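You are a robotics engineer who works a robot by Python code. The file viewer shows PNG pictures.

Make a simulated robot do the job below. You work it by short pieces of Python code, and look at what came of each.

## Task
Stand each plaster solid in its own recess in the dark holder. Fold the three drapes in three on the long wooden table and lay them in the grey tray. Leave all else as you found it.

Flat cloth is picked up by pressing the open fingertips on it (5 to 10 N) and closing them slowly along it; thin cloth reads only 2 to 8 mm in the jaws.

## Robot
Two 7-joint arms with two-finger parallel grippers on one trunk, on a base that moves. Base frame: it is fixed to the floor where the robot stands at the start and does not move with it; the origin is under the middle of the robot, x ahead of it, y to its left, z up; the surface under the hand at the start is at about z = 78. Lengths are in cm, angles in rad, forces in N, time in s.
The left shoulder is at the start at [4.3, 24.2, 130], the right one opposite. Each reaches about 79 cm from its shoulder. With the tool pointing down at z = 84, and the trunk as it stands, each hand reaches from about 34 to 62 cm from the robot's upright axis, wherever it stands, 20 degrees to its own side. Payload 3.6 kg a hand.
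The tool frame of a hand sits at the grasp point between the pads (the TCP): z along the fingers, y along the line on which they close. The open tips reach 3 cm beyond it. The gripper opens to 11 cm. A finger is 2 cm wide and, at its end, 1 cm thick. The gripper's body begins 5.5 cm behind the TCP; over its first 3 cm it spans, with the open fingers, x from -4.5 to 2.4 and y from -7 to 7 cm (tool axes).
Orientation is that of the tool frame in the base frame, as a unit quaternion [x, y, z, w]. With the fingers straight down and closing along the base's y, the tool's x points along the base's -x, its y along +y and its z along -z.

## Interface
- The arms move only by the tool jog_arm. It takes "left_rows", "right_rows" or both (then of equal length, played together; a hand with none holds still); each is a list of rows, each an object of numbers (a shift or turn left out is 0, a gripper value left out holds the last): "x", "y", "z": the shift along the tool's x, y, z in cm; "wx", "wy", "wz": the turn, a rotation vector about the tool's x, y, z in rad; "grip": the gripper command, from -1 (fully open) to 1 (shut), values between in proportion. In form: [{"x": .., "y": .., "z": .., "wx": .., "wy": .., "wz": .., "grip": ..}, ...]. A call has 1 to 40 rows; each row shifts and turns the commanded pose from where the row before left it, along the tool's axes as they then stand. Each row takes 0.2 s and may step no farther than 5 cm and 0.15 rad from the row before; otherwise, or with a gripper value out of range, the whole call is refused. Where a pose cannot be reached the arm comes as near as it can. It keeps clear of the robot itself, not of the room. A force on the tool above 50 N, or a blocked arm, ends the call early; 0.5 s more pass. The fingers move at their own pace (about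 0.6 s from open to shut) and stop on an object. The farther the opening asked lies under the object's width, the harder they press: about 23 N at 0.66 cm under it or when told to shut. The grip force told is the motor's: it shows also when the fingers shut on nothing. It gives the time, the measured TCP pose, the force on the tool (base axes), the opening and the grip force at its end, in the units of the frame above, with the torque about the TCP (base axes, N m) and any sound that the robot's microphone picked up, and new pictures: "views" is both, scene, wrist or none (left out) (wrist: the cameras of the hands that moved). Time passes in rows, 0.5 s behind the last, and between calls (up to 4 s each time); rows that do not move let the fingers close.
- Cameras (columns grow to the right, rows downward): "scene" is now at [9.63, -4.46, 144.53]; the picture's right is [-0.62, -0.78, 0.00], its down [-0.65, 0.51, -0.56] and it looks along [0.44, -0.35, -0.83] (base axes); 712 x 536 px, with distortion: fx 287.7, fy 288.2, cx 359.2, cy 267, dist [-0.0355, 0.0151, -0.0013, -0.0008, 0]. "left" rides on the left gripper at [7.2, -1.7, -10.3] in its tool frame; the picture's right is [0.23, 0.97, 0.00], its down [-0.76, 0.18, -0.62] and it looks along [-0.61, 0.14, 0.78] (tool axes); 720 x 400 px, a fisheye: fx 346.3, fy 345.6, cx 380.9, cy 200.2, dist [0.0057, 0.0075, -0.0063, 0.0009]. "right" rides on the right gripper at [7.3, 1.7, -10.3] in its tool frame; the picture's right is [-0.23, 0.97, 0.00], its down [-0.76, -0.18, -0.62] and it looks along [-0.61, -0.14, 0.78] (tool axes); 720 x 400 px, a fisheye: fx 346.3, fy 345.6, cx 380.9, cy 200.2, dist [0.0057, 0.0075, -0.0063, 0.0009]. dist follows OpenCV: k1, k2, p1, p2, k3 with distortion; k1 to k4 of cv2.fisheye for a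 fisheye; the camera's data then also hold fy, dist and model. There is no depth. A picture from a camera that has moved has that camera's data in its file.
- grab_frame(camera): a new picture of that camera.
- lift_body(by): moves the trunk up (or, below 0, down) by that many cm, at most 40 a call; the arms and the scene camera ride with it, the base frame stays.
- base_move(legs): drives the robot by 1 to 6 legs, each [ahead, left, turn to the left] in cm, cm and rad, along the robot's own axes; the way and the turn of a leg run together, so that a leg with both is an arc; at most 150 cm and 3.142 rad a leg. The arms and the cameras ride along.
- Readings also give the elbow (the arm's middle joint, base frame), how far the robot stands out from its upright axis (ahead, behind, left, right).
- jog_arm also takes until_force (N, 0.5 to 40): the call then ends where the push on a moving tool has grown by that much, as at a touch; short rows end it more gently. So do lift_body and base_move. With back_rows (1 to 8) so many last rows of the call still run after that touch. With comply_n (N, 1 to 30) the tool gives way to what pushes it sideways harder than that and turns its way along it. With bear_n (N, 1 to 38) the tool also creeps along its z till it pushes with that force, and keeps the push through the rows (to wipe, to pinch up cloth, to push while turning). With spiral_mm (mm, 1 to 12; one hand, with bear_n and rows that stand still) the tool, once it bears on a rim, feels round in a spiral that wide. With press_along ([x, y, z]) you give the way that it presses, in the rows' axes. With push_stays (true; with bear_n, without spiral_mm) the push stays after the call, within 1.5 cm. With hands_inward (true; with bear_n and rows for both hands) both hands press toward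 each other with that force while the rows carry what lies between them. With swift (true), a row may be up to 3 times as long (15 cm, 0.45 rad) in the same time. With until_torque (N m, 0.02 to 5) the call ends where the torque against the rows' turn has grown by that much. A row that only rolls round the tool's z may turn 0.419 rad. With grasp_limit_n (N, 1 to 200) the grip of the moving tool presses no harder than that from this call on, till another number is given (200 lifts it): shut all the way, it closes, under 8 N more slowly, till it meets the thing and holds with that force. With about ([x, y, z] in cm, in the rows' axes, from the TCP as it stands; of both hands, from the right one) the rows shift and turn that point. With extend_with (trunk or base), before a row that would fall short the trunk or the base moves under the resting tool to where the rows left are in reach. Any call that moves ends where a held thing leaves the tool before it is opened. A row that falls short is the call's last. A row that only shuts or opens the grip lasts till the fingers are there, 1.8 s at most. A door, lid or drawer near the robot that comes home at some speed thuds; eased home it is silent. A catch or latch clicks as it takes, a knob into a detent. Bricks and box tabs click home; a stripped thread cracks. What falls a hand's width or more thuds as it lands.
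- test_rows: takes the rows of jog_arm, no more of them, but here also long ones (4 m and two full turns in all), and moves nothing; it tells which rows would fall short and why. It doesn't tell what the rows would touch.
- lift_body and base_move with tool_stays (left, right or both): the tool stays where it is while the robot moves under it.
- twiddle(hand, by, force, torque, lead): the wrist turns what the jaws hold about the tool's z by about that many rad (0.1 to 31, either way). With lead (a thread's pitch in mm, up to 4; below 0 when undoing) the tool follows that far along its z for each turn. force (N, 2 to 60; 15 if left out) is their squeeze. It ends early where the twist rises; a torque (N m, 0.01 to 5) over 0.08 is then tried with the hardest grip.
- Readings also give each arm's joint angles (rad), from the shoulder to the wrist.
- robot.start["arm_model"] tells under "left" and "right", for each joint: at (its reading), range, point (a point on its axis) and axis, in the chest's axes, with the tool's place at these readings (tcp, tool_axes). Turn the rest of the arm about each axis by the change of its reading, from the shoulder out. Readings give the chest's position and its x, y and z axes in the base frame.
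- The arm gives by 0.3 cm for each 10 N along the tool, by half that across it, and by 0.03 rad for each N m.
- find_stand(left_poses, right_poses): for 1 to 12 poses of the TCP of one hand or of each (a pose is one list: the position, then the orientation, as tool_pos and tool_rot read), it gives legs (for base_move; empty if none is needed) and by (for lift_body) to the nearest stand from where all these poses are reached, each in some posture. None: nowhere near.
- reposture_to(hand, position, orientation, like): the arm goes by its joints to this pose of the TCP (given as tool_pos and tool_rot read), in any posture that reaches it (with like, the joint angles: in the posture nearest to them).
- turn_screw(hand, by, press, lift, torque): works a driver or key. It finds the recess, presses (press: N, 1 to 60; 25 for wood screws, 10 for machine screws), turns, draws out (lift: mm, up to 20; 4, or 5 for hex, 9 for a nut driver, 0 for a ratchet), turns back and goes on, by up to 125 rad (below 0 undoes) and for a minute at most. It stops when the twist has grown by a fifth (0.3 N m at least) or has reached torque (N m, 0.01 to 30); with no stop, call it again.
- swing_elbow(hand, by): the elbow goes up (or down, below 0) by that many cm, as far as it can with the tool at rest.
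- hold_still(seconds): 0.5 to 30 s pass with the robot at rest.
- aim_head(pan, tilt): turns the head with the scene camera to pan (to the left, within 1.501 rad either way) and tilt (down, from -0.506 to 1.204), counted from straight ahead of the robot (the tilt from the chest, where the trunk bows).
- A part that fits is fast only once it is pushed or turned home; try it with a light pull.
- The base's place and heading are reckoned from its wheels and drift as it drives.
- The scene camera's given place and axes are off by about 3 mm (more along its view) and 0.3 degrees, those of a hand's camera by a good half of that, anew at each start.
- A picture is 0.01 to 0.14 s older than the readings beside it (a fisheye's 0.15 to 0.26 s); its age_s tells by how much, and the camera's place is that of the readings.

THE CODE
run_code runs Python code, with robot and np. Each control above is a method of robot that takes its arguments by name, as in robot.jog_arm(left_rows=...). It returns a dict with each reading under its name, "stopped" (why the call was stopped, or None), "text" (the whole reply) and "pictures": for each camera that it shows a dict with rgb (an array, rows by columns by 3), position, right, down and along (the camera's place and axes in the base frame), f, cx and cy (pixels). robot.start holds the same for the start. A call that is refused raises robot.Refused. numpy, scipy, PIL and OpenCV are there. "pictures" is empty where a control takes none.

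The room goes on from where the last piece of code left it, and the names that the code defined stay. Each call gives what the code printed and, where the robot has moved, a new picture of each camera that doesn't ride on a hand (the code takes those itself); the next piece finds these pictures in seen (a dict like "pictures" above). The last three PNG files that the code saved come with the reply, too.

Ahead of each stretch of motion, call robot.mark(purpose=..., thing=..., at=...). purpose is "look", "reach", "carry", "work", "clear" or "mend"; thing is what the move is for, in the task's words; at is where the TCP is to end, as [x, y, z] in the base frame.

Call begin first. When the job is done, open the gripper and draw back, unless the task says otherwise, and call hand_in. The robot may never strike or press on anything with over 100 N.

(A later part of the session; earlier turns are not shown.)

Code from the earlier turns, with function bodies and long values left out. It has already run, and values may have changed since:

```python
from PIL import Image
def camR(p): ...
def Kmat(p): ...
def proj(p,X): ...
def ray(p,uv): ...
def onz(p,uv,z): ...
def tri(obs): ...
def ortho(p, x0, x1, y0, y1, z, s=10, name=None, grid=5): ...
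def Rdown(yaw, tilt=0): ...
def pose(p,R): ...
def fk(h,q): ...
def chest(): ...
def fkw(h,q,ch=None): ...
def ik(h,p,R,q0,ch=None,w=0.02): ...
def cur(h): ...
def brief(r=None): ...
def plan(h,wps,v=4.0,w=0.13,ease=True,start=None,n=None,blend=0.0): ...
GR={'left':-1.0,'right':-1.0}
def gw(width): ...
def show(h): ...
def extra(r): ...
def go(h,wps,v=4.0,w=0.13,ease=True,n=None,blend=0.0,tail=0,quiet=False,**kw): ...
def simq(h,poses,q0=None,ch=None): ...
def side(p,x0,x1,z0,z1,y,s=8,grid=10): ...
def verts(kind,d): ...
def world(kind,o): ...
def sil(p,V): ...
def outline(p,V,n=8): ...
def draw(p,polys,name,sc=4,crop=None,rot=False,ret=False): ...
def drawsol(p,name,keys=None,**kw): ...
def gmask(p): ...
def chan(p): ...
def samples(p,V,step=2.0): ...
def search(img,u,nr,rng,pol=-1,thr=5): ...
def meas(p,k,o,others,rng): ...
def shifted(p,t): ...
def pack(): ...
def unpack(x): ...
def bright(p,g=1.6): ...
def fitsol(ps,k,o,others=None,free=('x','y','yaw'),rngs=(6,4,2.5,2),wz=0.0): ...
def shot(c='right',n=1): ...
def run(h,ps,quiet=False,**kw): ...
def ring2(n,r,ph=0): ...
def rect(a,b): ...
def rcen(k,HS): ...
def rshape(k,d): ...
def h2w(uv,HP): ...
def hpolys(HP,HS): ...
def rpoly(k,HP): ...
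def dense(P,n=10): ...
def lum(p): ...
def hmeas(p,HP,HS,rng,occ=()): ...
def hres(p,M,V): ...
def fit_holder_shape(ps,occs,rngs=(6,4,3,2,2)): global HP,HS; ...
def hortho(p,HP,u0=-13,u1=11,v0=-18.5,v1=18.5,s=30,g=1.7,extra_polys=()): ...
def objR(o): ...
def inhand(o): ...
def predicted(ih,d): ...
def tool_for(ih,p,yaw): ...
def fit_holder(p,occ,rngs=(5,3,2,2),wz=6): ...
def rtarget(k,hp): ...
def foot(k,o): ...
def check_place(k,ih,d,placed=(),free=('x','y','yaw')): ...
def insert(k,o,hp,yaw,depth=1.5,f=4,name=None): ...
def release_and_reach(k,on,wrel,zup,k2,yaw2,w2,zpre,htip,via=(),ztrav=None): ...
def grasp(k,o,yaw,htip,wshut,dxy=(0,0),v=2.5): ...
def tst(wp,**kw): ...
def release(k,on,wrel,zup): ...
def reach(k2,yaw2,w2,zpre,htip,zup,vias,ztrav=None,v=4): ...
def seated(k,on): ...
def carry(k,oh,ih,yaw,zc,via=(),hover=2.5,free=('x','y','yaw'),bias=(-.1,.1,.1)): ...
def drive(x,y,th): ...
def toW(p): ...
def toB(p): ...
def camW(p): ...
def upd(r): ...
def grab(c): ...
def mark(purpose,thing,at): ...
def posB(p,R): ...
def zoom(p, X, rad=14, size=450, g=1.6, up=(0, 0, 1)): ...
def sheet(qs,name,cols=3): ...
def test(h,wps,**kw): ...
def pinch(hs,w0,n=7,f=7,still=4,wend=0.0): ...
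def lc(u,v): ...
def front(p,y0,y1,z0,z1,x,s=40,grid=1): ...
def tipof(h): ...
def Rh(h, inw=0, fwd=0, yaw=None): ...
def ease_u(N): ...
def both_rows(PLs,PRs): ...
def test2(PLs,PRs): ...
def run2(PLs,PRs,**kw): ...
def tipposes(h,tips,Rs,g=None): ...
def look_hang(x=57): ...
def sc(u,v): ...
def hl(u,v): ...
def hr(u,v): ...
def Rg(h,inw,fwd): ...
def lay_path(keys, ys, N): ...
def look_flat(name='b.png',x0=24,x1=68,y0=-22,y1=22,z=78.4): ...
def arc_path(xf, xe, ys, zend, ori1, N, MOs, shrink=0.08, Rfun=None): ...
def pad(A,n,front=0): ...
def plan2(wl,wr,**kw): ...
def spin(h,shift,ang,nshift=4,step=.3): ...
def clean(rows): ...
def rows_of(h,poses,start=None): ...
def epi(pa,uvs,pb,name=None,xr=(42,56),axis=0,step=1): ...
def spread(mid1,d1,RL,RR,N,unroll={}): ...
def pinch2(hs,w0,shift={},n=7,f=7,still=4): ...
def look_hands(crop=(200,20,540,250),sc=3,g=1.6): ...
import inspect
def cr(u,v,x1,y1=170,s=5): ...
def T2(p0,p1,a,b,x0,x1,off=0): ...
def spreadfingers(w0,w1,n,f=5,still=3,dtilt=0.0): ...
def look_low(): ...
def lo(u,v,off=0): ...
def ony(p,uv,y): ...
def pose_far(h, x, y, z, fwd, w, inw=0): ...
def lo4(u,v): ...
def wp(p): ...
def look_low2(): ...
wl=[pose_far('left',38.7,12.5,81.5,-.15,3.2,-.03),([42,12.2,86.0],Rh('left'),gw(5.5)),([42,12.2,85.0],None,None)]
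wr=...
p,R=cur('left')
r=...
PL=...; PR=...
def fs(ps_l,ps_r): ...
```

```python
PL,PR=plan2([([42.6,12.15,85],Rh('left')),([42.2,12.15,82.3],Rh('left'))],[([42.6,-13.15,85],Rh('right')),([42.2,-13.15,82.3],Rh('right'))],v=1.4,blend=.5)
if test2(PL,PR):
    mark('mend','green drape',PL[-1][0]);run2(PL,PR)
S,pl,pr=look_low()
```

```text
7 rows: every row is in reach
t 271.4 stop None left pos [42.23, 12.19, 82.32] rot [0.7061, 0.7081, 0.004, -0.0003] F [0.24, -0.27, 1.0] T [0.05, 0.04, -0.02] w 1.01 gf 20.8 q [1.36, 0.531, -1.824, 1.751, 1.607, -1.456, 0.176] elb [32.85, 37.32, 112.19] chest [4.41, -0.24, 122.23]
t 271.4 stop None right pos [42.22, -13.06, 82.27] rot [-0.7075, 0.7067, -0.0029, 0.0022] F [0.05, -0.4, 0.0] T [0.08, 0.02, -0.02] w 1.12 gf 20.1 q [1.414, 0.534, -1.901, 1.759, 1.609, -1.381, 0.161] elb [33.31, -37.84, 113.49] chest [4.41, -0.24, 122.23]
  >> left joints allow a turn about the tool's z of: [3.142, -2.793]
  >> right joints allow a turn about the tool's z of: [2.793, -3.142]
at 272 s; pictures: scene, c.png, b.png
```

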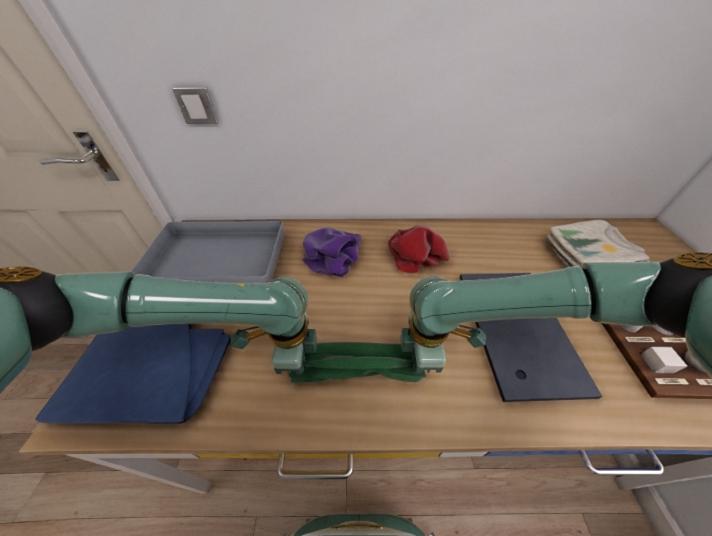

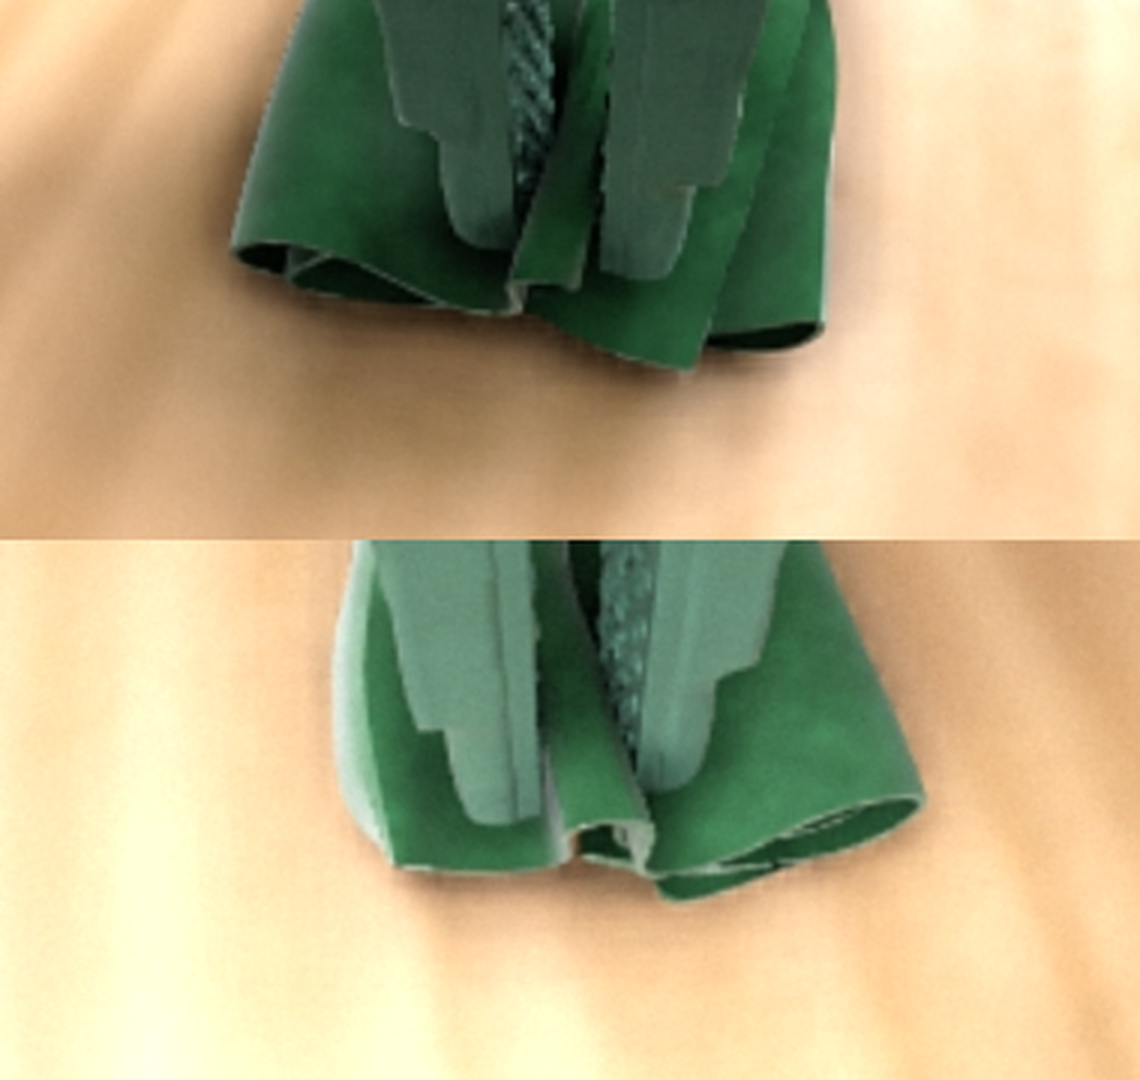

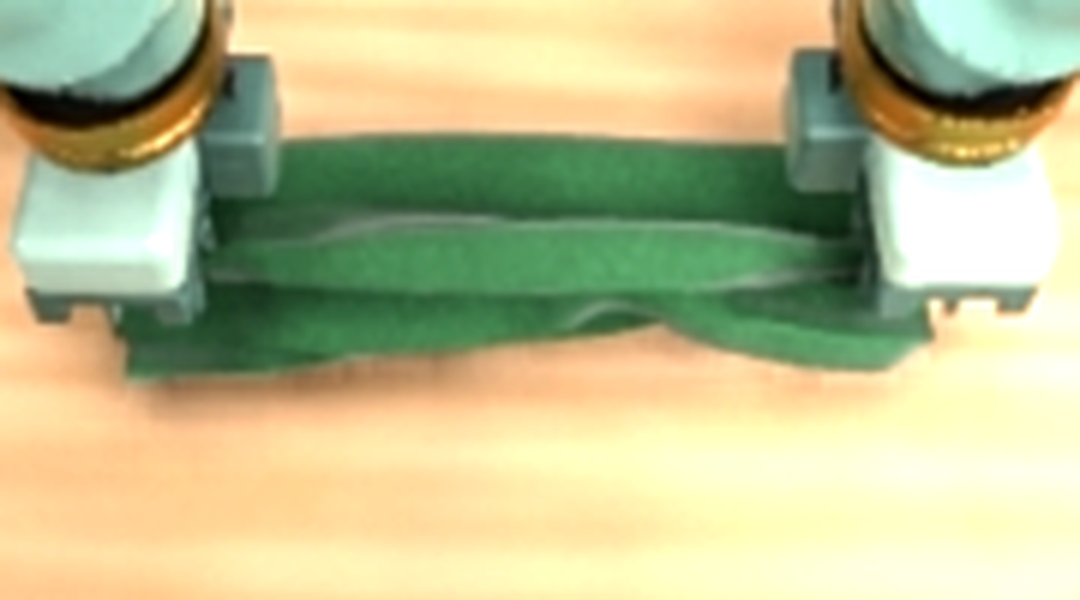

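```python
p,R=cur('right');pL,RL=cur('left')
wr=[([42.2,-13.3,82.8],None,gw(2.6)),([42.2,-14,88],Rh('right',.1),gw(3.5)),([45,-24,100],Rh('right',.8),gw(4)),([47,-22,104],Rh('right',1.1),gw(4))]
wl=[([42.2,12.2,83],None,None),([44,11,95],Rh('left',.1,.1)),([49,4,125],Rh('left',.4,.55))]
PL,PR=plan2(wl,wr,v=3.6,blend=1)
PR=[(p,R,gw(2.2)),(p,R,gw(2.6))]+[(a,b,min(g,gw(2.6))) for a,b,g in PR];PL=[(pL,RL,1.0)]*2+PL
if test2(PL,PR):
    mark('mend','green drape',PL[-1][0]);run2(PL,PR)
    S,pl,pr=look_hang()
```

```text
16 rows: every row is in reach
t 280.1 stop None left pos [49.19, 4.1, 124.96] rot [0.7034, 0.6309, 0.0511, 0.3233] F [-0.24, 0.27, -0.3] T [-0.01, -0.0, -0.02] w 1.01 gf 20.7 q [2.007, 0.562, -1.367, 1.881, 1.986, -1.573, 0.18] elb [32.63, 38.2, 131.4] chest [4.39, -0.23, 122.3]
t 280.1 stop None right pos [47.1, -22.12, 103.99] rot [-0.6024, 0.6031, 0.3707, 0.3687] F [0.02, -0.91, -0.8] T [0.14, -0.0, 0.01] w 3.82 gf 0.1 q [1.286, 1.131, -1.342, 1.684, 2.817, -1.218, -1.082] elb [21.24, -51.41, 116.51] chest [4.39, -0.23, 122.3]
  >> left joints allow a turn about the tool's z of: [3.316, -3.84]
  >> right joints allow a turn about the tool's z of: [4.014, -3.142]
at 281 s; pictures: scene, a.png, c.png
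```

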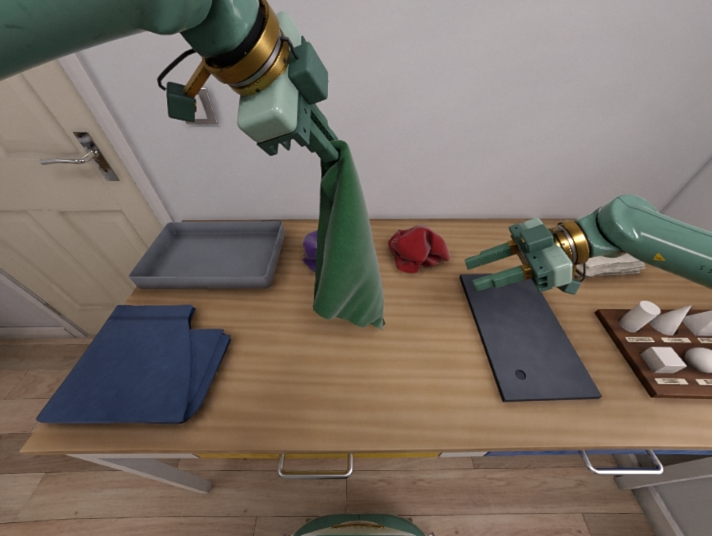

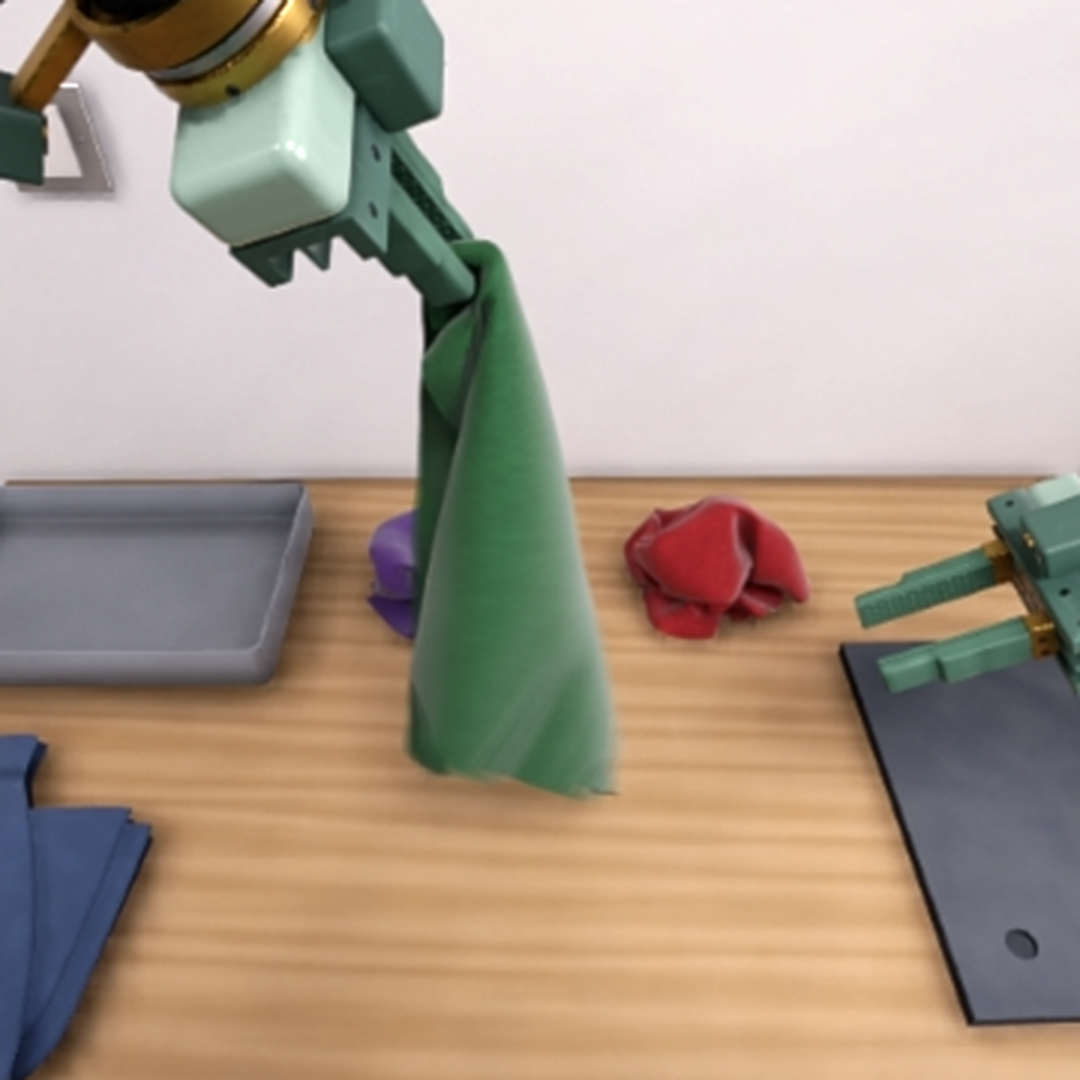

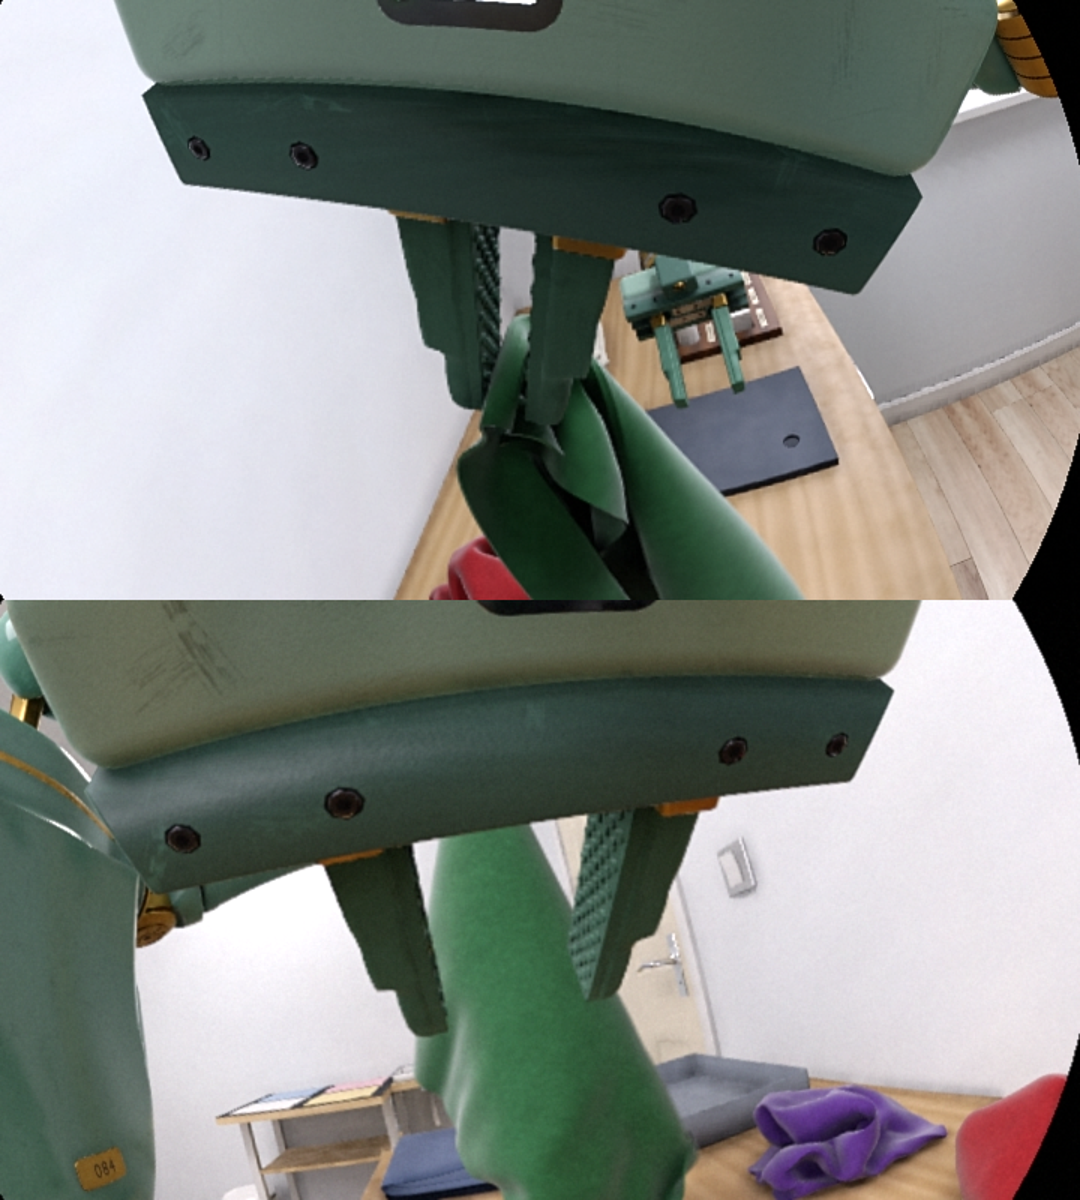

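```python
S,pl,pr=look_hang()
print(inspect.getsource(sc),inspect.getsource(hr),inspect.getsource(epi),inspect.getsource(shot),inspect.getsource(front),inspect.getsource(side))
```

```text
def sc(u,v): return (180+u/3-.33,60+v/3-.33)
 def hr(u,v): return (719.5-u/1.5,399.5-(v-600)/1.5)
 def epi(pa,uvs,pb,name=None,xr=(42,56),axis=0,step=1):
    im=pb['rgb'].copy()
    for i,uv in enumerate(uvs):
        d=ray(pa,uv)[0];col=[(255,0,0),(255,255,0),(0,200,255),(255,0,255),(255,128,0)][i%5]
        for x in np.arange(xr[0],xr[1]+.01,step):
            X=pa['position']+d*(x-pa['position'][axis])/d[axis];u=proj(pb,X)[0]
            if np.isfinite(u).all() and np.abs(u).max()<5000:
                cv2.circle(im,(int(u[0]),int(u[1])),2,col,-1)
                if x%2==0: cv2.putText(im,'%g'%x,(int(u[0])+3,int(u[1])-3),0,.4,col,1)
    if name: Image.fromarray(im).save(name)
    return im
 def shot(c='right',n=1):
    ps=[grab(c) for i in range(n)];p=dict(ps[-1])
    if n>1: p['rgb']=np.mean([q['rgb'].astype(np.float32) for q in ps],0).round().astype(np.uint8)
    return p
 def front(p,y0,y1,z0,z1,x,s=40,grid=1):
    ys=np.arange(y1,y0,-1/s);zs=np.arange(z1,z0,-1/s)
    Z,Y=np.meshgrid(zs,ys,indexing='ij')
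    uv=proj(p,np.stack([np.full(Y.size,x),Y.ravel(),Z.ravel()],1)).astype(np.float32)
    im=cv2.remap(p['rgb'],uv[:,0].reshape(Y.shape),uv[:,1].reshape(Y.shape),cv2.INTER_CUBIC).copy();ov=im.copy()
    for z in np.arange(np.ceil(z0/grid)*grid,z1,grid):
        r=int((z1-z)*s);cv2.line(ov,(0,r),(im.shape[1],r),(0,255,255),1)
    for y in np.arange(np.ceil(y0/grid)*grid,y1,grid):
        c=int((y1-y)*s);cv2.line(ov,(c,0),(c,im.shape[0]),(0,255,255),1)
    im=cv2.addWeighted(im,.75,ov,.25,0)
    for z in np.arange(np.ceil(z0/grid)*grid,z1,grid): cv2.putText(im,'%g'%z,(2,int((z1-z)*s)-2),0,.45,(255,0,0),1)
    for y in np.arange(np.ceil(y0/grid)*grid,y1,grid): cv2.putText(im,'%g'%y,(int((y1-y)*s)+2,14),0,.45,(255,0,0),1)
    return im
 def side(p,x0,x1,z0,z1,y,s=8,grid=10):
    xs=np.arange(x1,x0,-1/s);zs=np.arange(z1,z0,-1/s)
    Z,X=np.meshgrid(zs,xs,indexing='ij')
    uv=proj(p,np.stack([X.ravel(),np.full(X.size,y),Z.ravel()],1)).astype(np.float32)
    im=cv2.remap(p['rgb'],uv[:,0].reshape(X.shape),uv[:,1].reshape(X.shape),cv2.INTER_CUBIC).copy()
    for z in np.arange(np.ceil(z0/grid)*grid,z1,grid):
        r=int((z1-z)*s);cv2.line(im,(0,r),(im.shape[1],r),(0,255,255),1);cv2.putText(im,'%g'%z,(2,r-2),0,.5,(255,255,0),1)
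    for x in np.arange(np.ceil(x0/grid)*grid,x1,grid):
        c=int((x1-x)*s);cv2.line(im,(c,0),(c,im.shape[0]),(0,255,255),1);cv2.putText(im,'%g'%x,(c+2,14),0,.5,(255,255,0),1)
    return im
at 285 s; pictures: a.png, c.png
```

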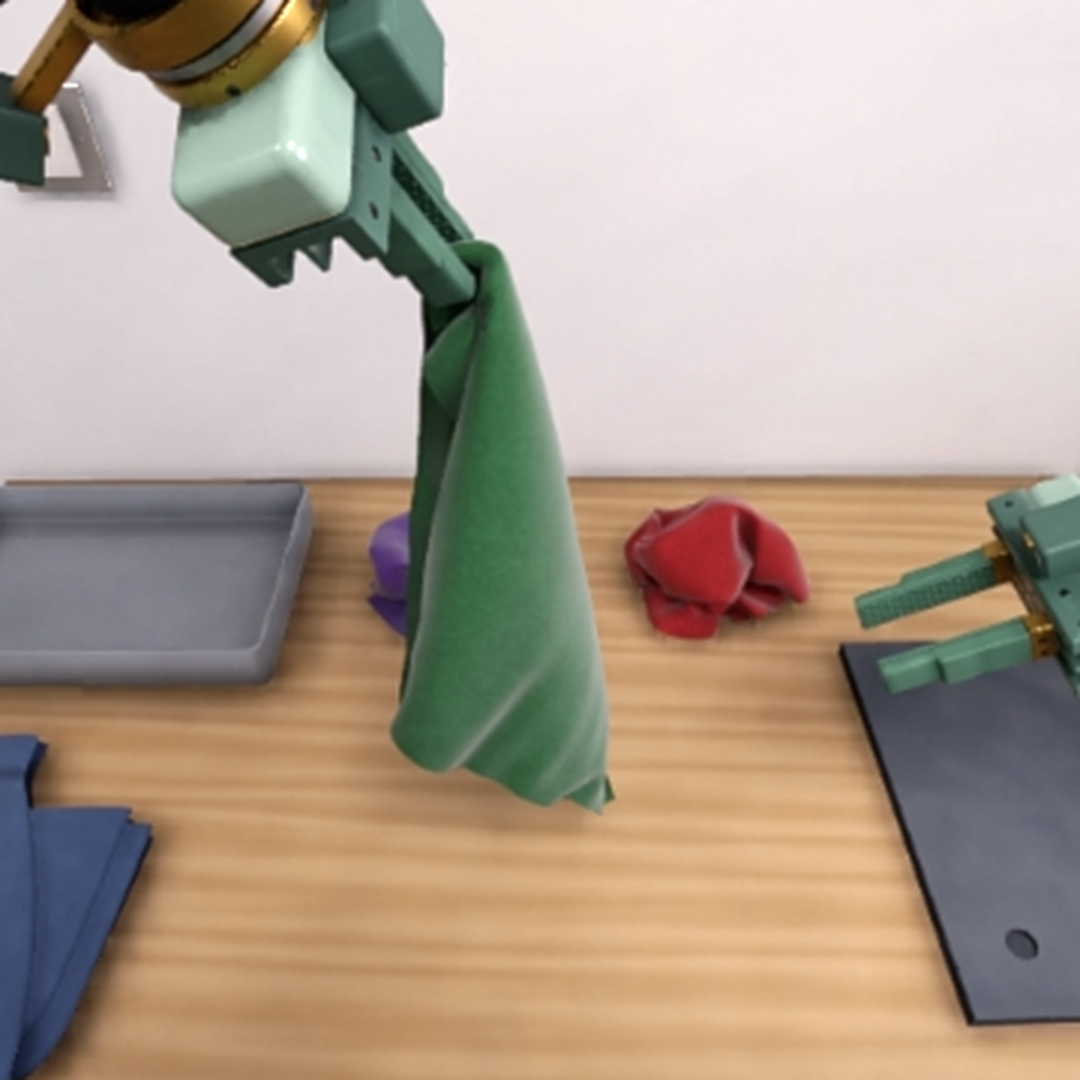

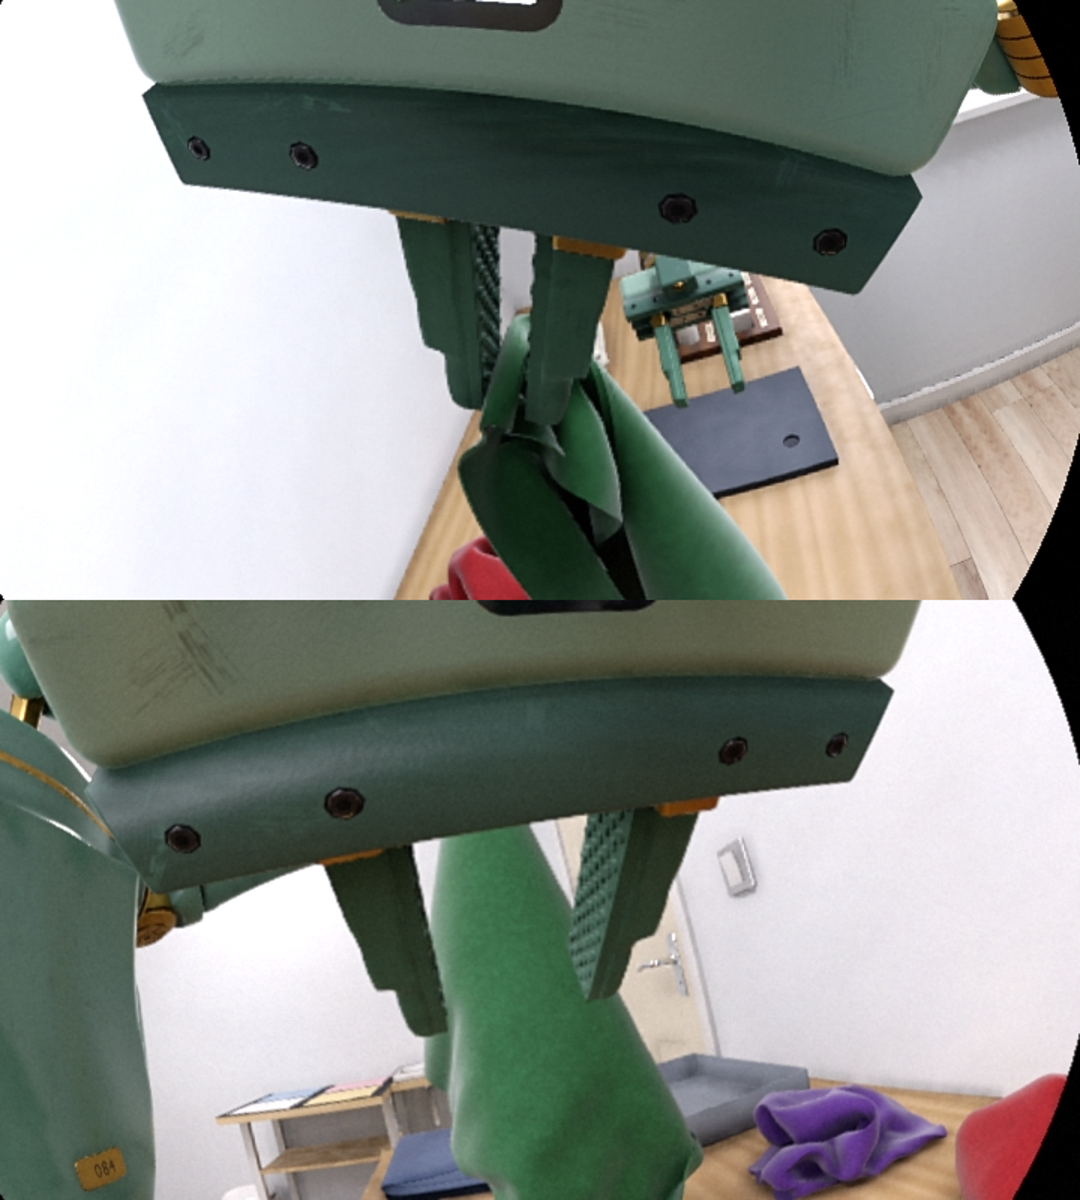

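```python
ps=spin('left',[0,1,4],-2.3)
t=robot.test_rows(left_rows=rows_of('left',ps))['text'];print(len(ps),t)
if 'every row' in t:
    mark('mend','green drape',ps[-1][0]);run('left',ps)
print({k:[j['range'] for j in v] if isinstance(v,list) else '' for k,v in robot.start['arm_model']['left'].items()} if 0 else robot.start['arm_model']['left'])
```

```text
12 every row is in reach
t 287.7 stop None left pos [49.16, 5.07, 128.87] rot [-0.2881, 0.9001, -0.274, 0.1782] F [-0.07, -0.21, -0.9] T [-0.02, -0.02, 0.01] w 1.07 gf 22.5 q [2.386, 0.572, -1.726, 1.808, 2.187, -1.288, 2.269] elb [27.86, 38.41, 139.51] chest [4.39, -0.25, 122.26]
  >> left joints allow a turn about the tool's z of: [5.934, -1.396]
{'at': [1.73922, 0.17, -1.7736, 2.09579, 2.04518, -1.61897, 2.40245], 'range': [[-1.15192, 2.96706], [-0.40143, 2.56563], [-2.56563, 2.56563], [0.03491, 2.51327], [-2.86234, 2.86234], [-2.86234, 2.86234], [-3.00197, 3.00197]], 'point': [[1.95, 17.39, 0.02], [1.95, 24.2, 0.02], [11.05, 25.78, 1.57], [32.84, 26.66, 4.68], [32.67, 17.2, 2.73], [26.47, -0.83, -1.79], [26.85, -0.86, -7.27]], 'axis': [[0.0, -1.0, 0.0002], [-0.1679, 0.0002, 0.9858], [-0.9716, -0.1692, -0.1655], [0.1309, 0.1984, -0.9713], [0.3163, 0.9202, 0.2305], [-0.6173, 0.6417, 0.4552], [-0.0683, 0.0061, 0.9976]], 'slides': [False, False, False, False, False, False, False], 'tcp': [27.77, -0.94, -20.74], 'tool_axes': [[-0.9977, -0.0023, -0.0683], [-0.0019, 1.0, -0.0062], [0.0683, -0.0061, -0.9976]]}
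at 288 s; pictures: scene
```

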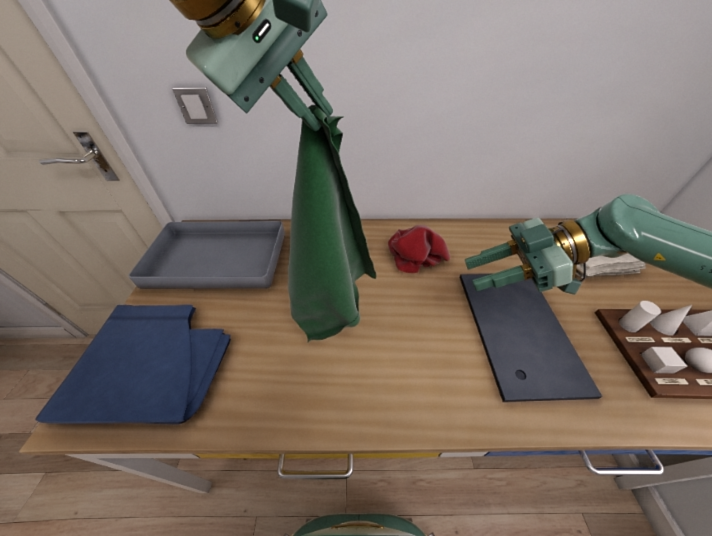

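```python
S,pl,pr=look_hang()
```

```text
at 289 s; pictures: a.png, c.png
```

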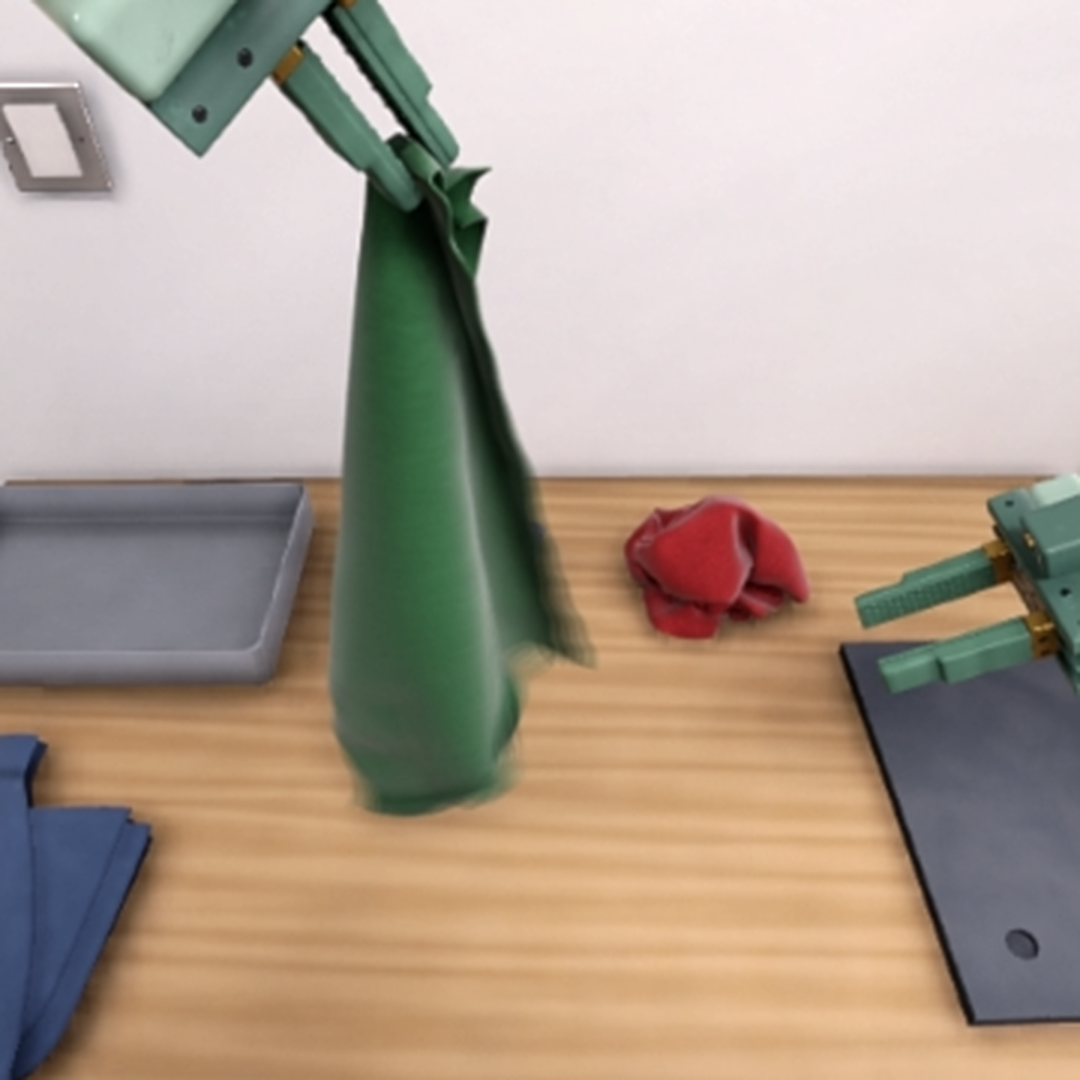

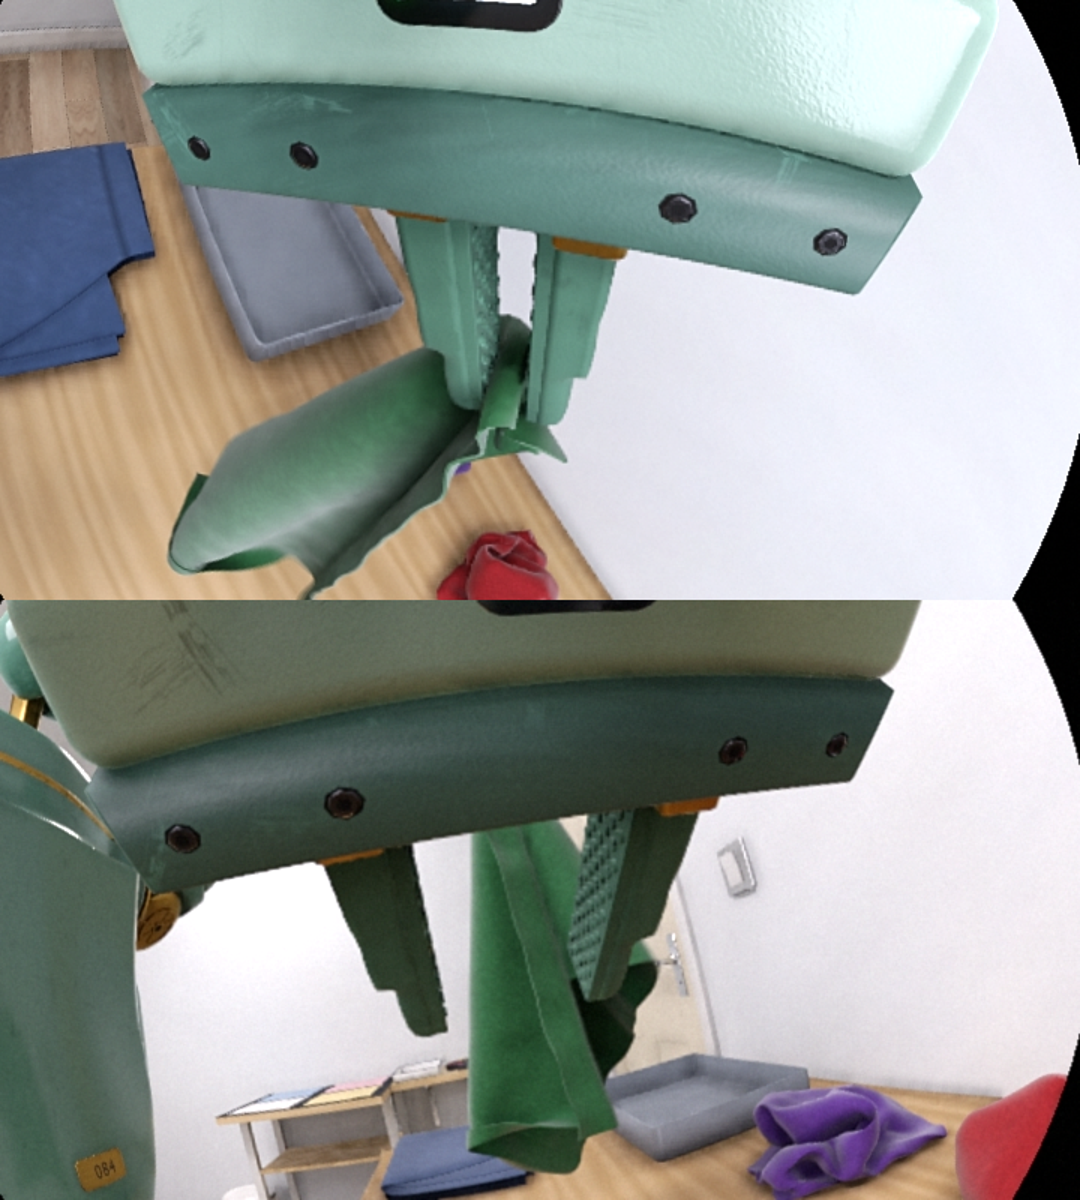

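```python
S,pl,pr=look_hang()
Image.fromarray(np.hstack([bright(pr,2.2)['rgb'][0:260,200:440][::-1,::-1]])).resize((960,1040),Image.LANCZOS).save('b.png')
```

```text
at 294 s; pictures: a.png, c.png, b.png
```

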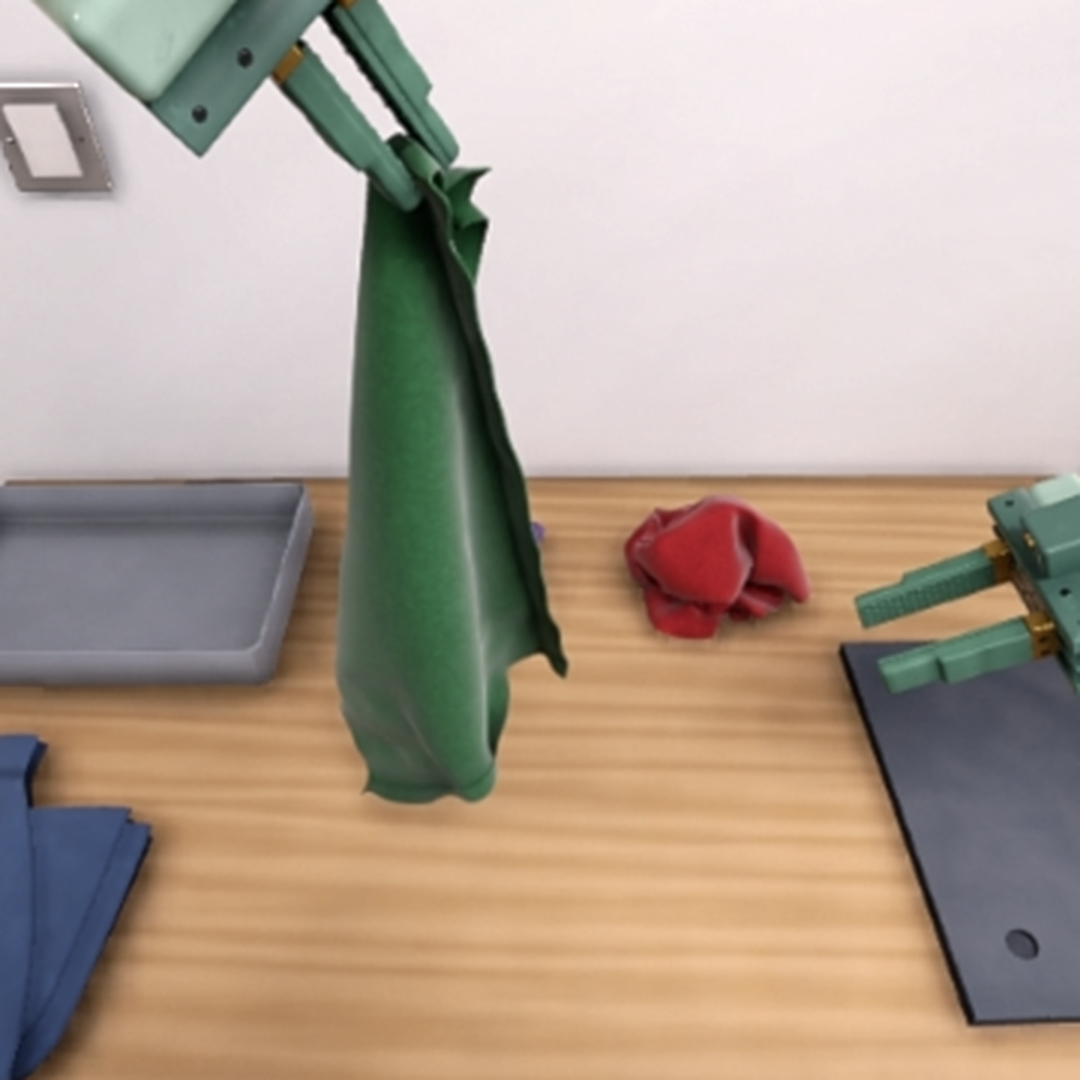

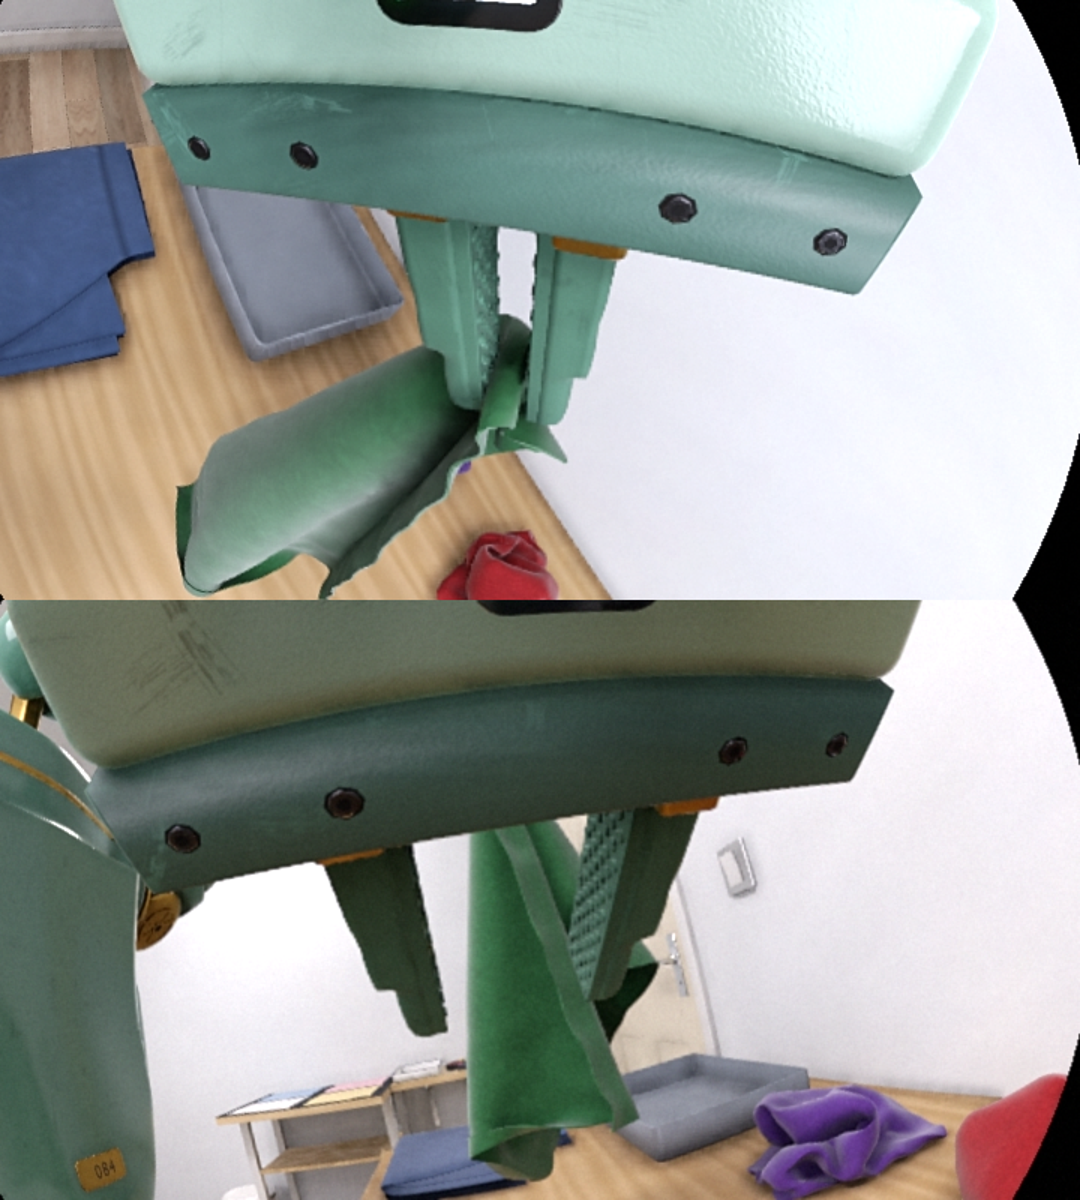

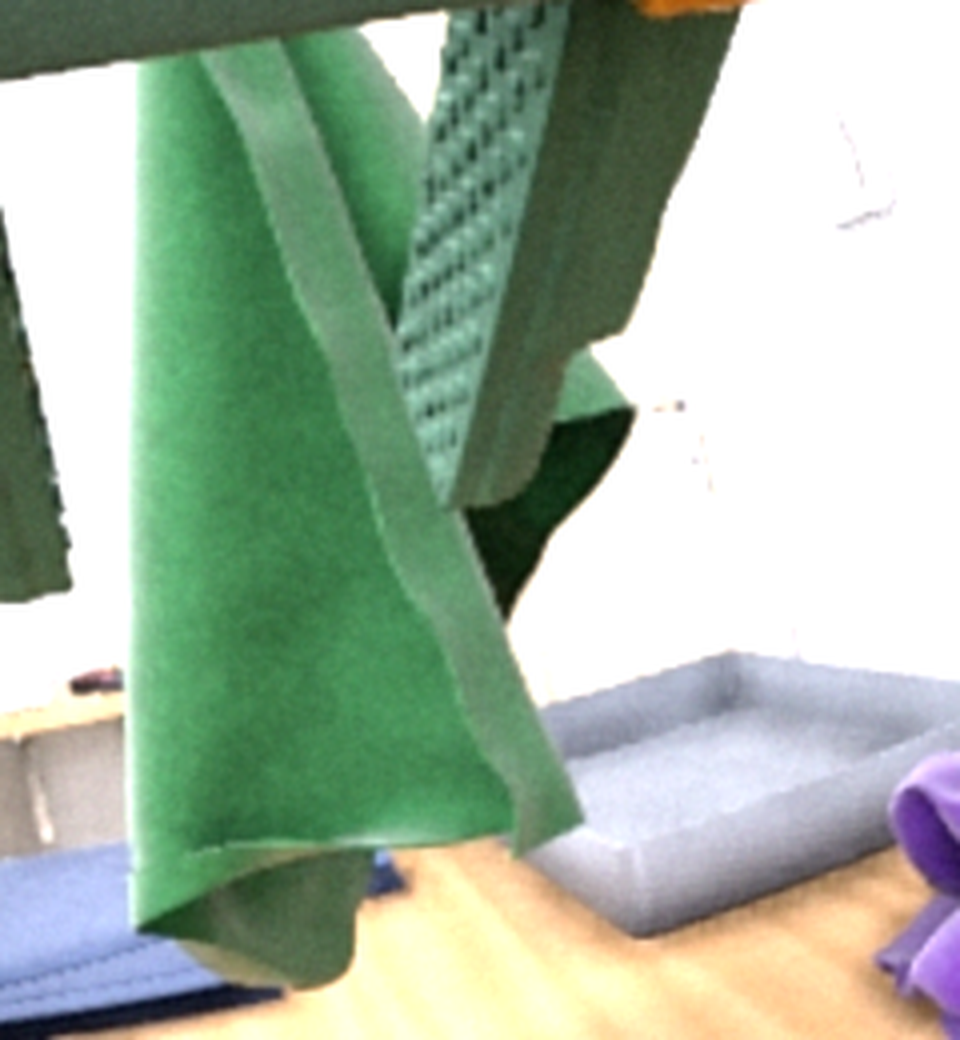

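```python
S=shot('scene',8);pl=shot('left',6)
a=Image.fromarray(bright(S,1.9)['rgb'][90:170,295:365]).resize((840,960),Image.LANCZOS);a.save('a.png')
a=Image.fromarray(bright(pl,1.5)['rgb'][40:200,320:450][::-1,::-1]).resize((780,960),Image.LANCZOS);a.save('b.png')
print(tri([(S,sc(490,168)),(pl,hl(567,461))]),tipof('left'))
```

```text
(array([ 51.243,   1.286, 126.165]), [array([ 3.2, -1.8]), array([7.7, 4.9])]) [ 50.596   3.898 126.511]
at 294 s; pictures: a.png, b.png
```

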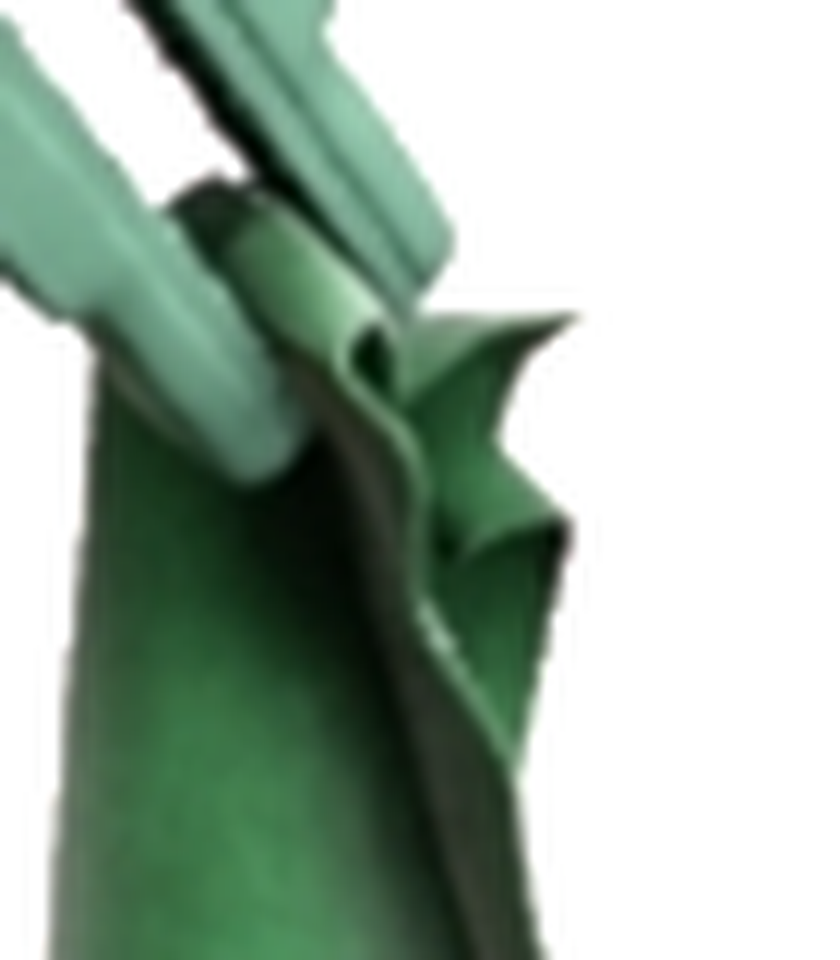

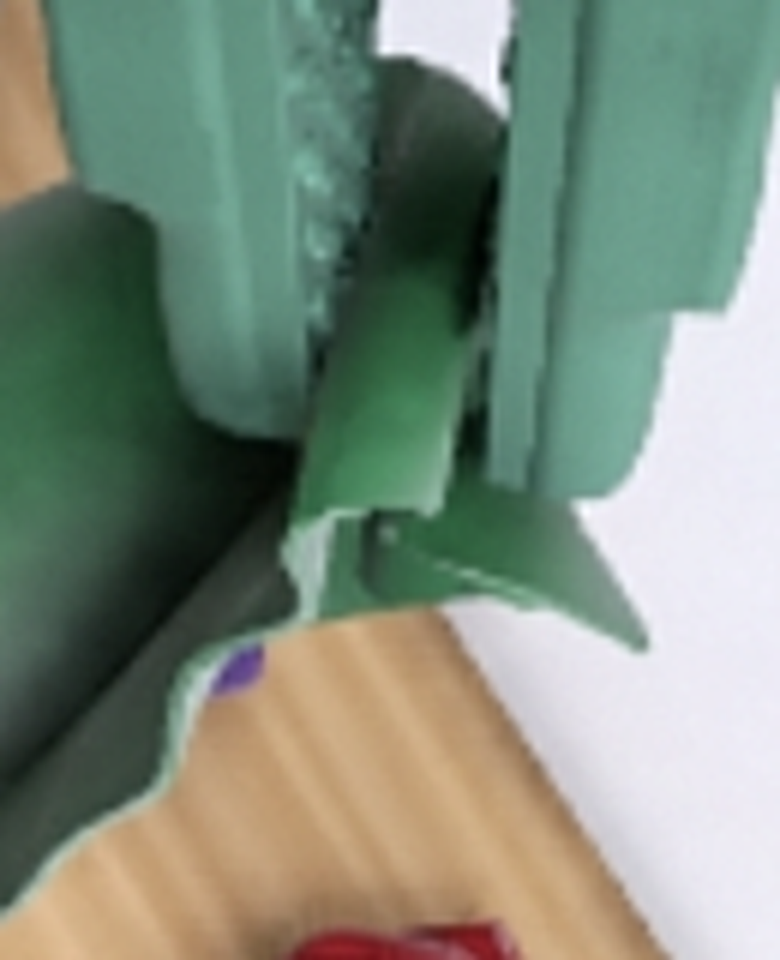

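```python
wr=[([57,-15,104.5],Rh('right',1.15,0,np.pi/2+.15),gw(4))]
t=test('right',wr,v=3.5)
if 'every row' in t:
    mark('reach','green drape',wr[-1][0]);go('right',wr,v=3.5)
    S,pl,pr=look_hang()
    Image.fromarray(bright(pr,2.2)['rgb'][0:260,250:560][::-1,::-1]).resize((1240,1040),Image.LANCZOS).save('b.png')
```

```text
5 rows: every row is in reach
t 295.0 stop None right pos [57.03, -15.02, 104.52] rot [0.6339, -0.5479, -0.413, -0.3569] F [0.28, -0.57, -0.6] T [0.11, 0.01, 0.02] w 3.82 gf 0.0 q [1.239, 0.592, -1.009, 1.066, 2.756, -1.689, -0.913] elb [31.63, -39.78, 111.59] chest [4.36, -0.27, 122.29]
  >> right joints allow a turn about the tool's z of: [4.014, -2.793]
at 295 s; pictures: scene, a.png, c.png, b.png
```

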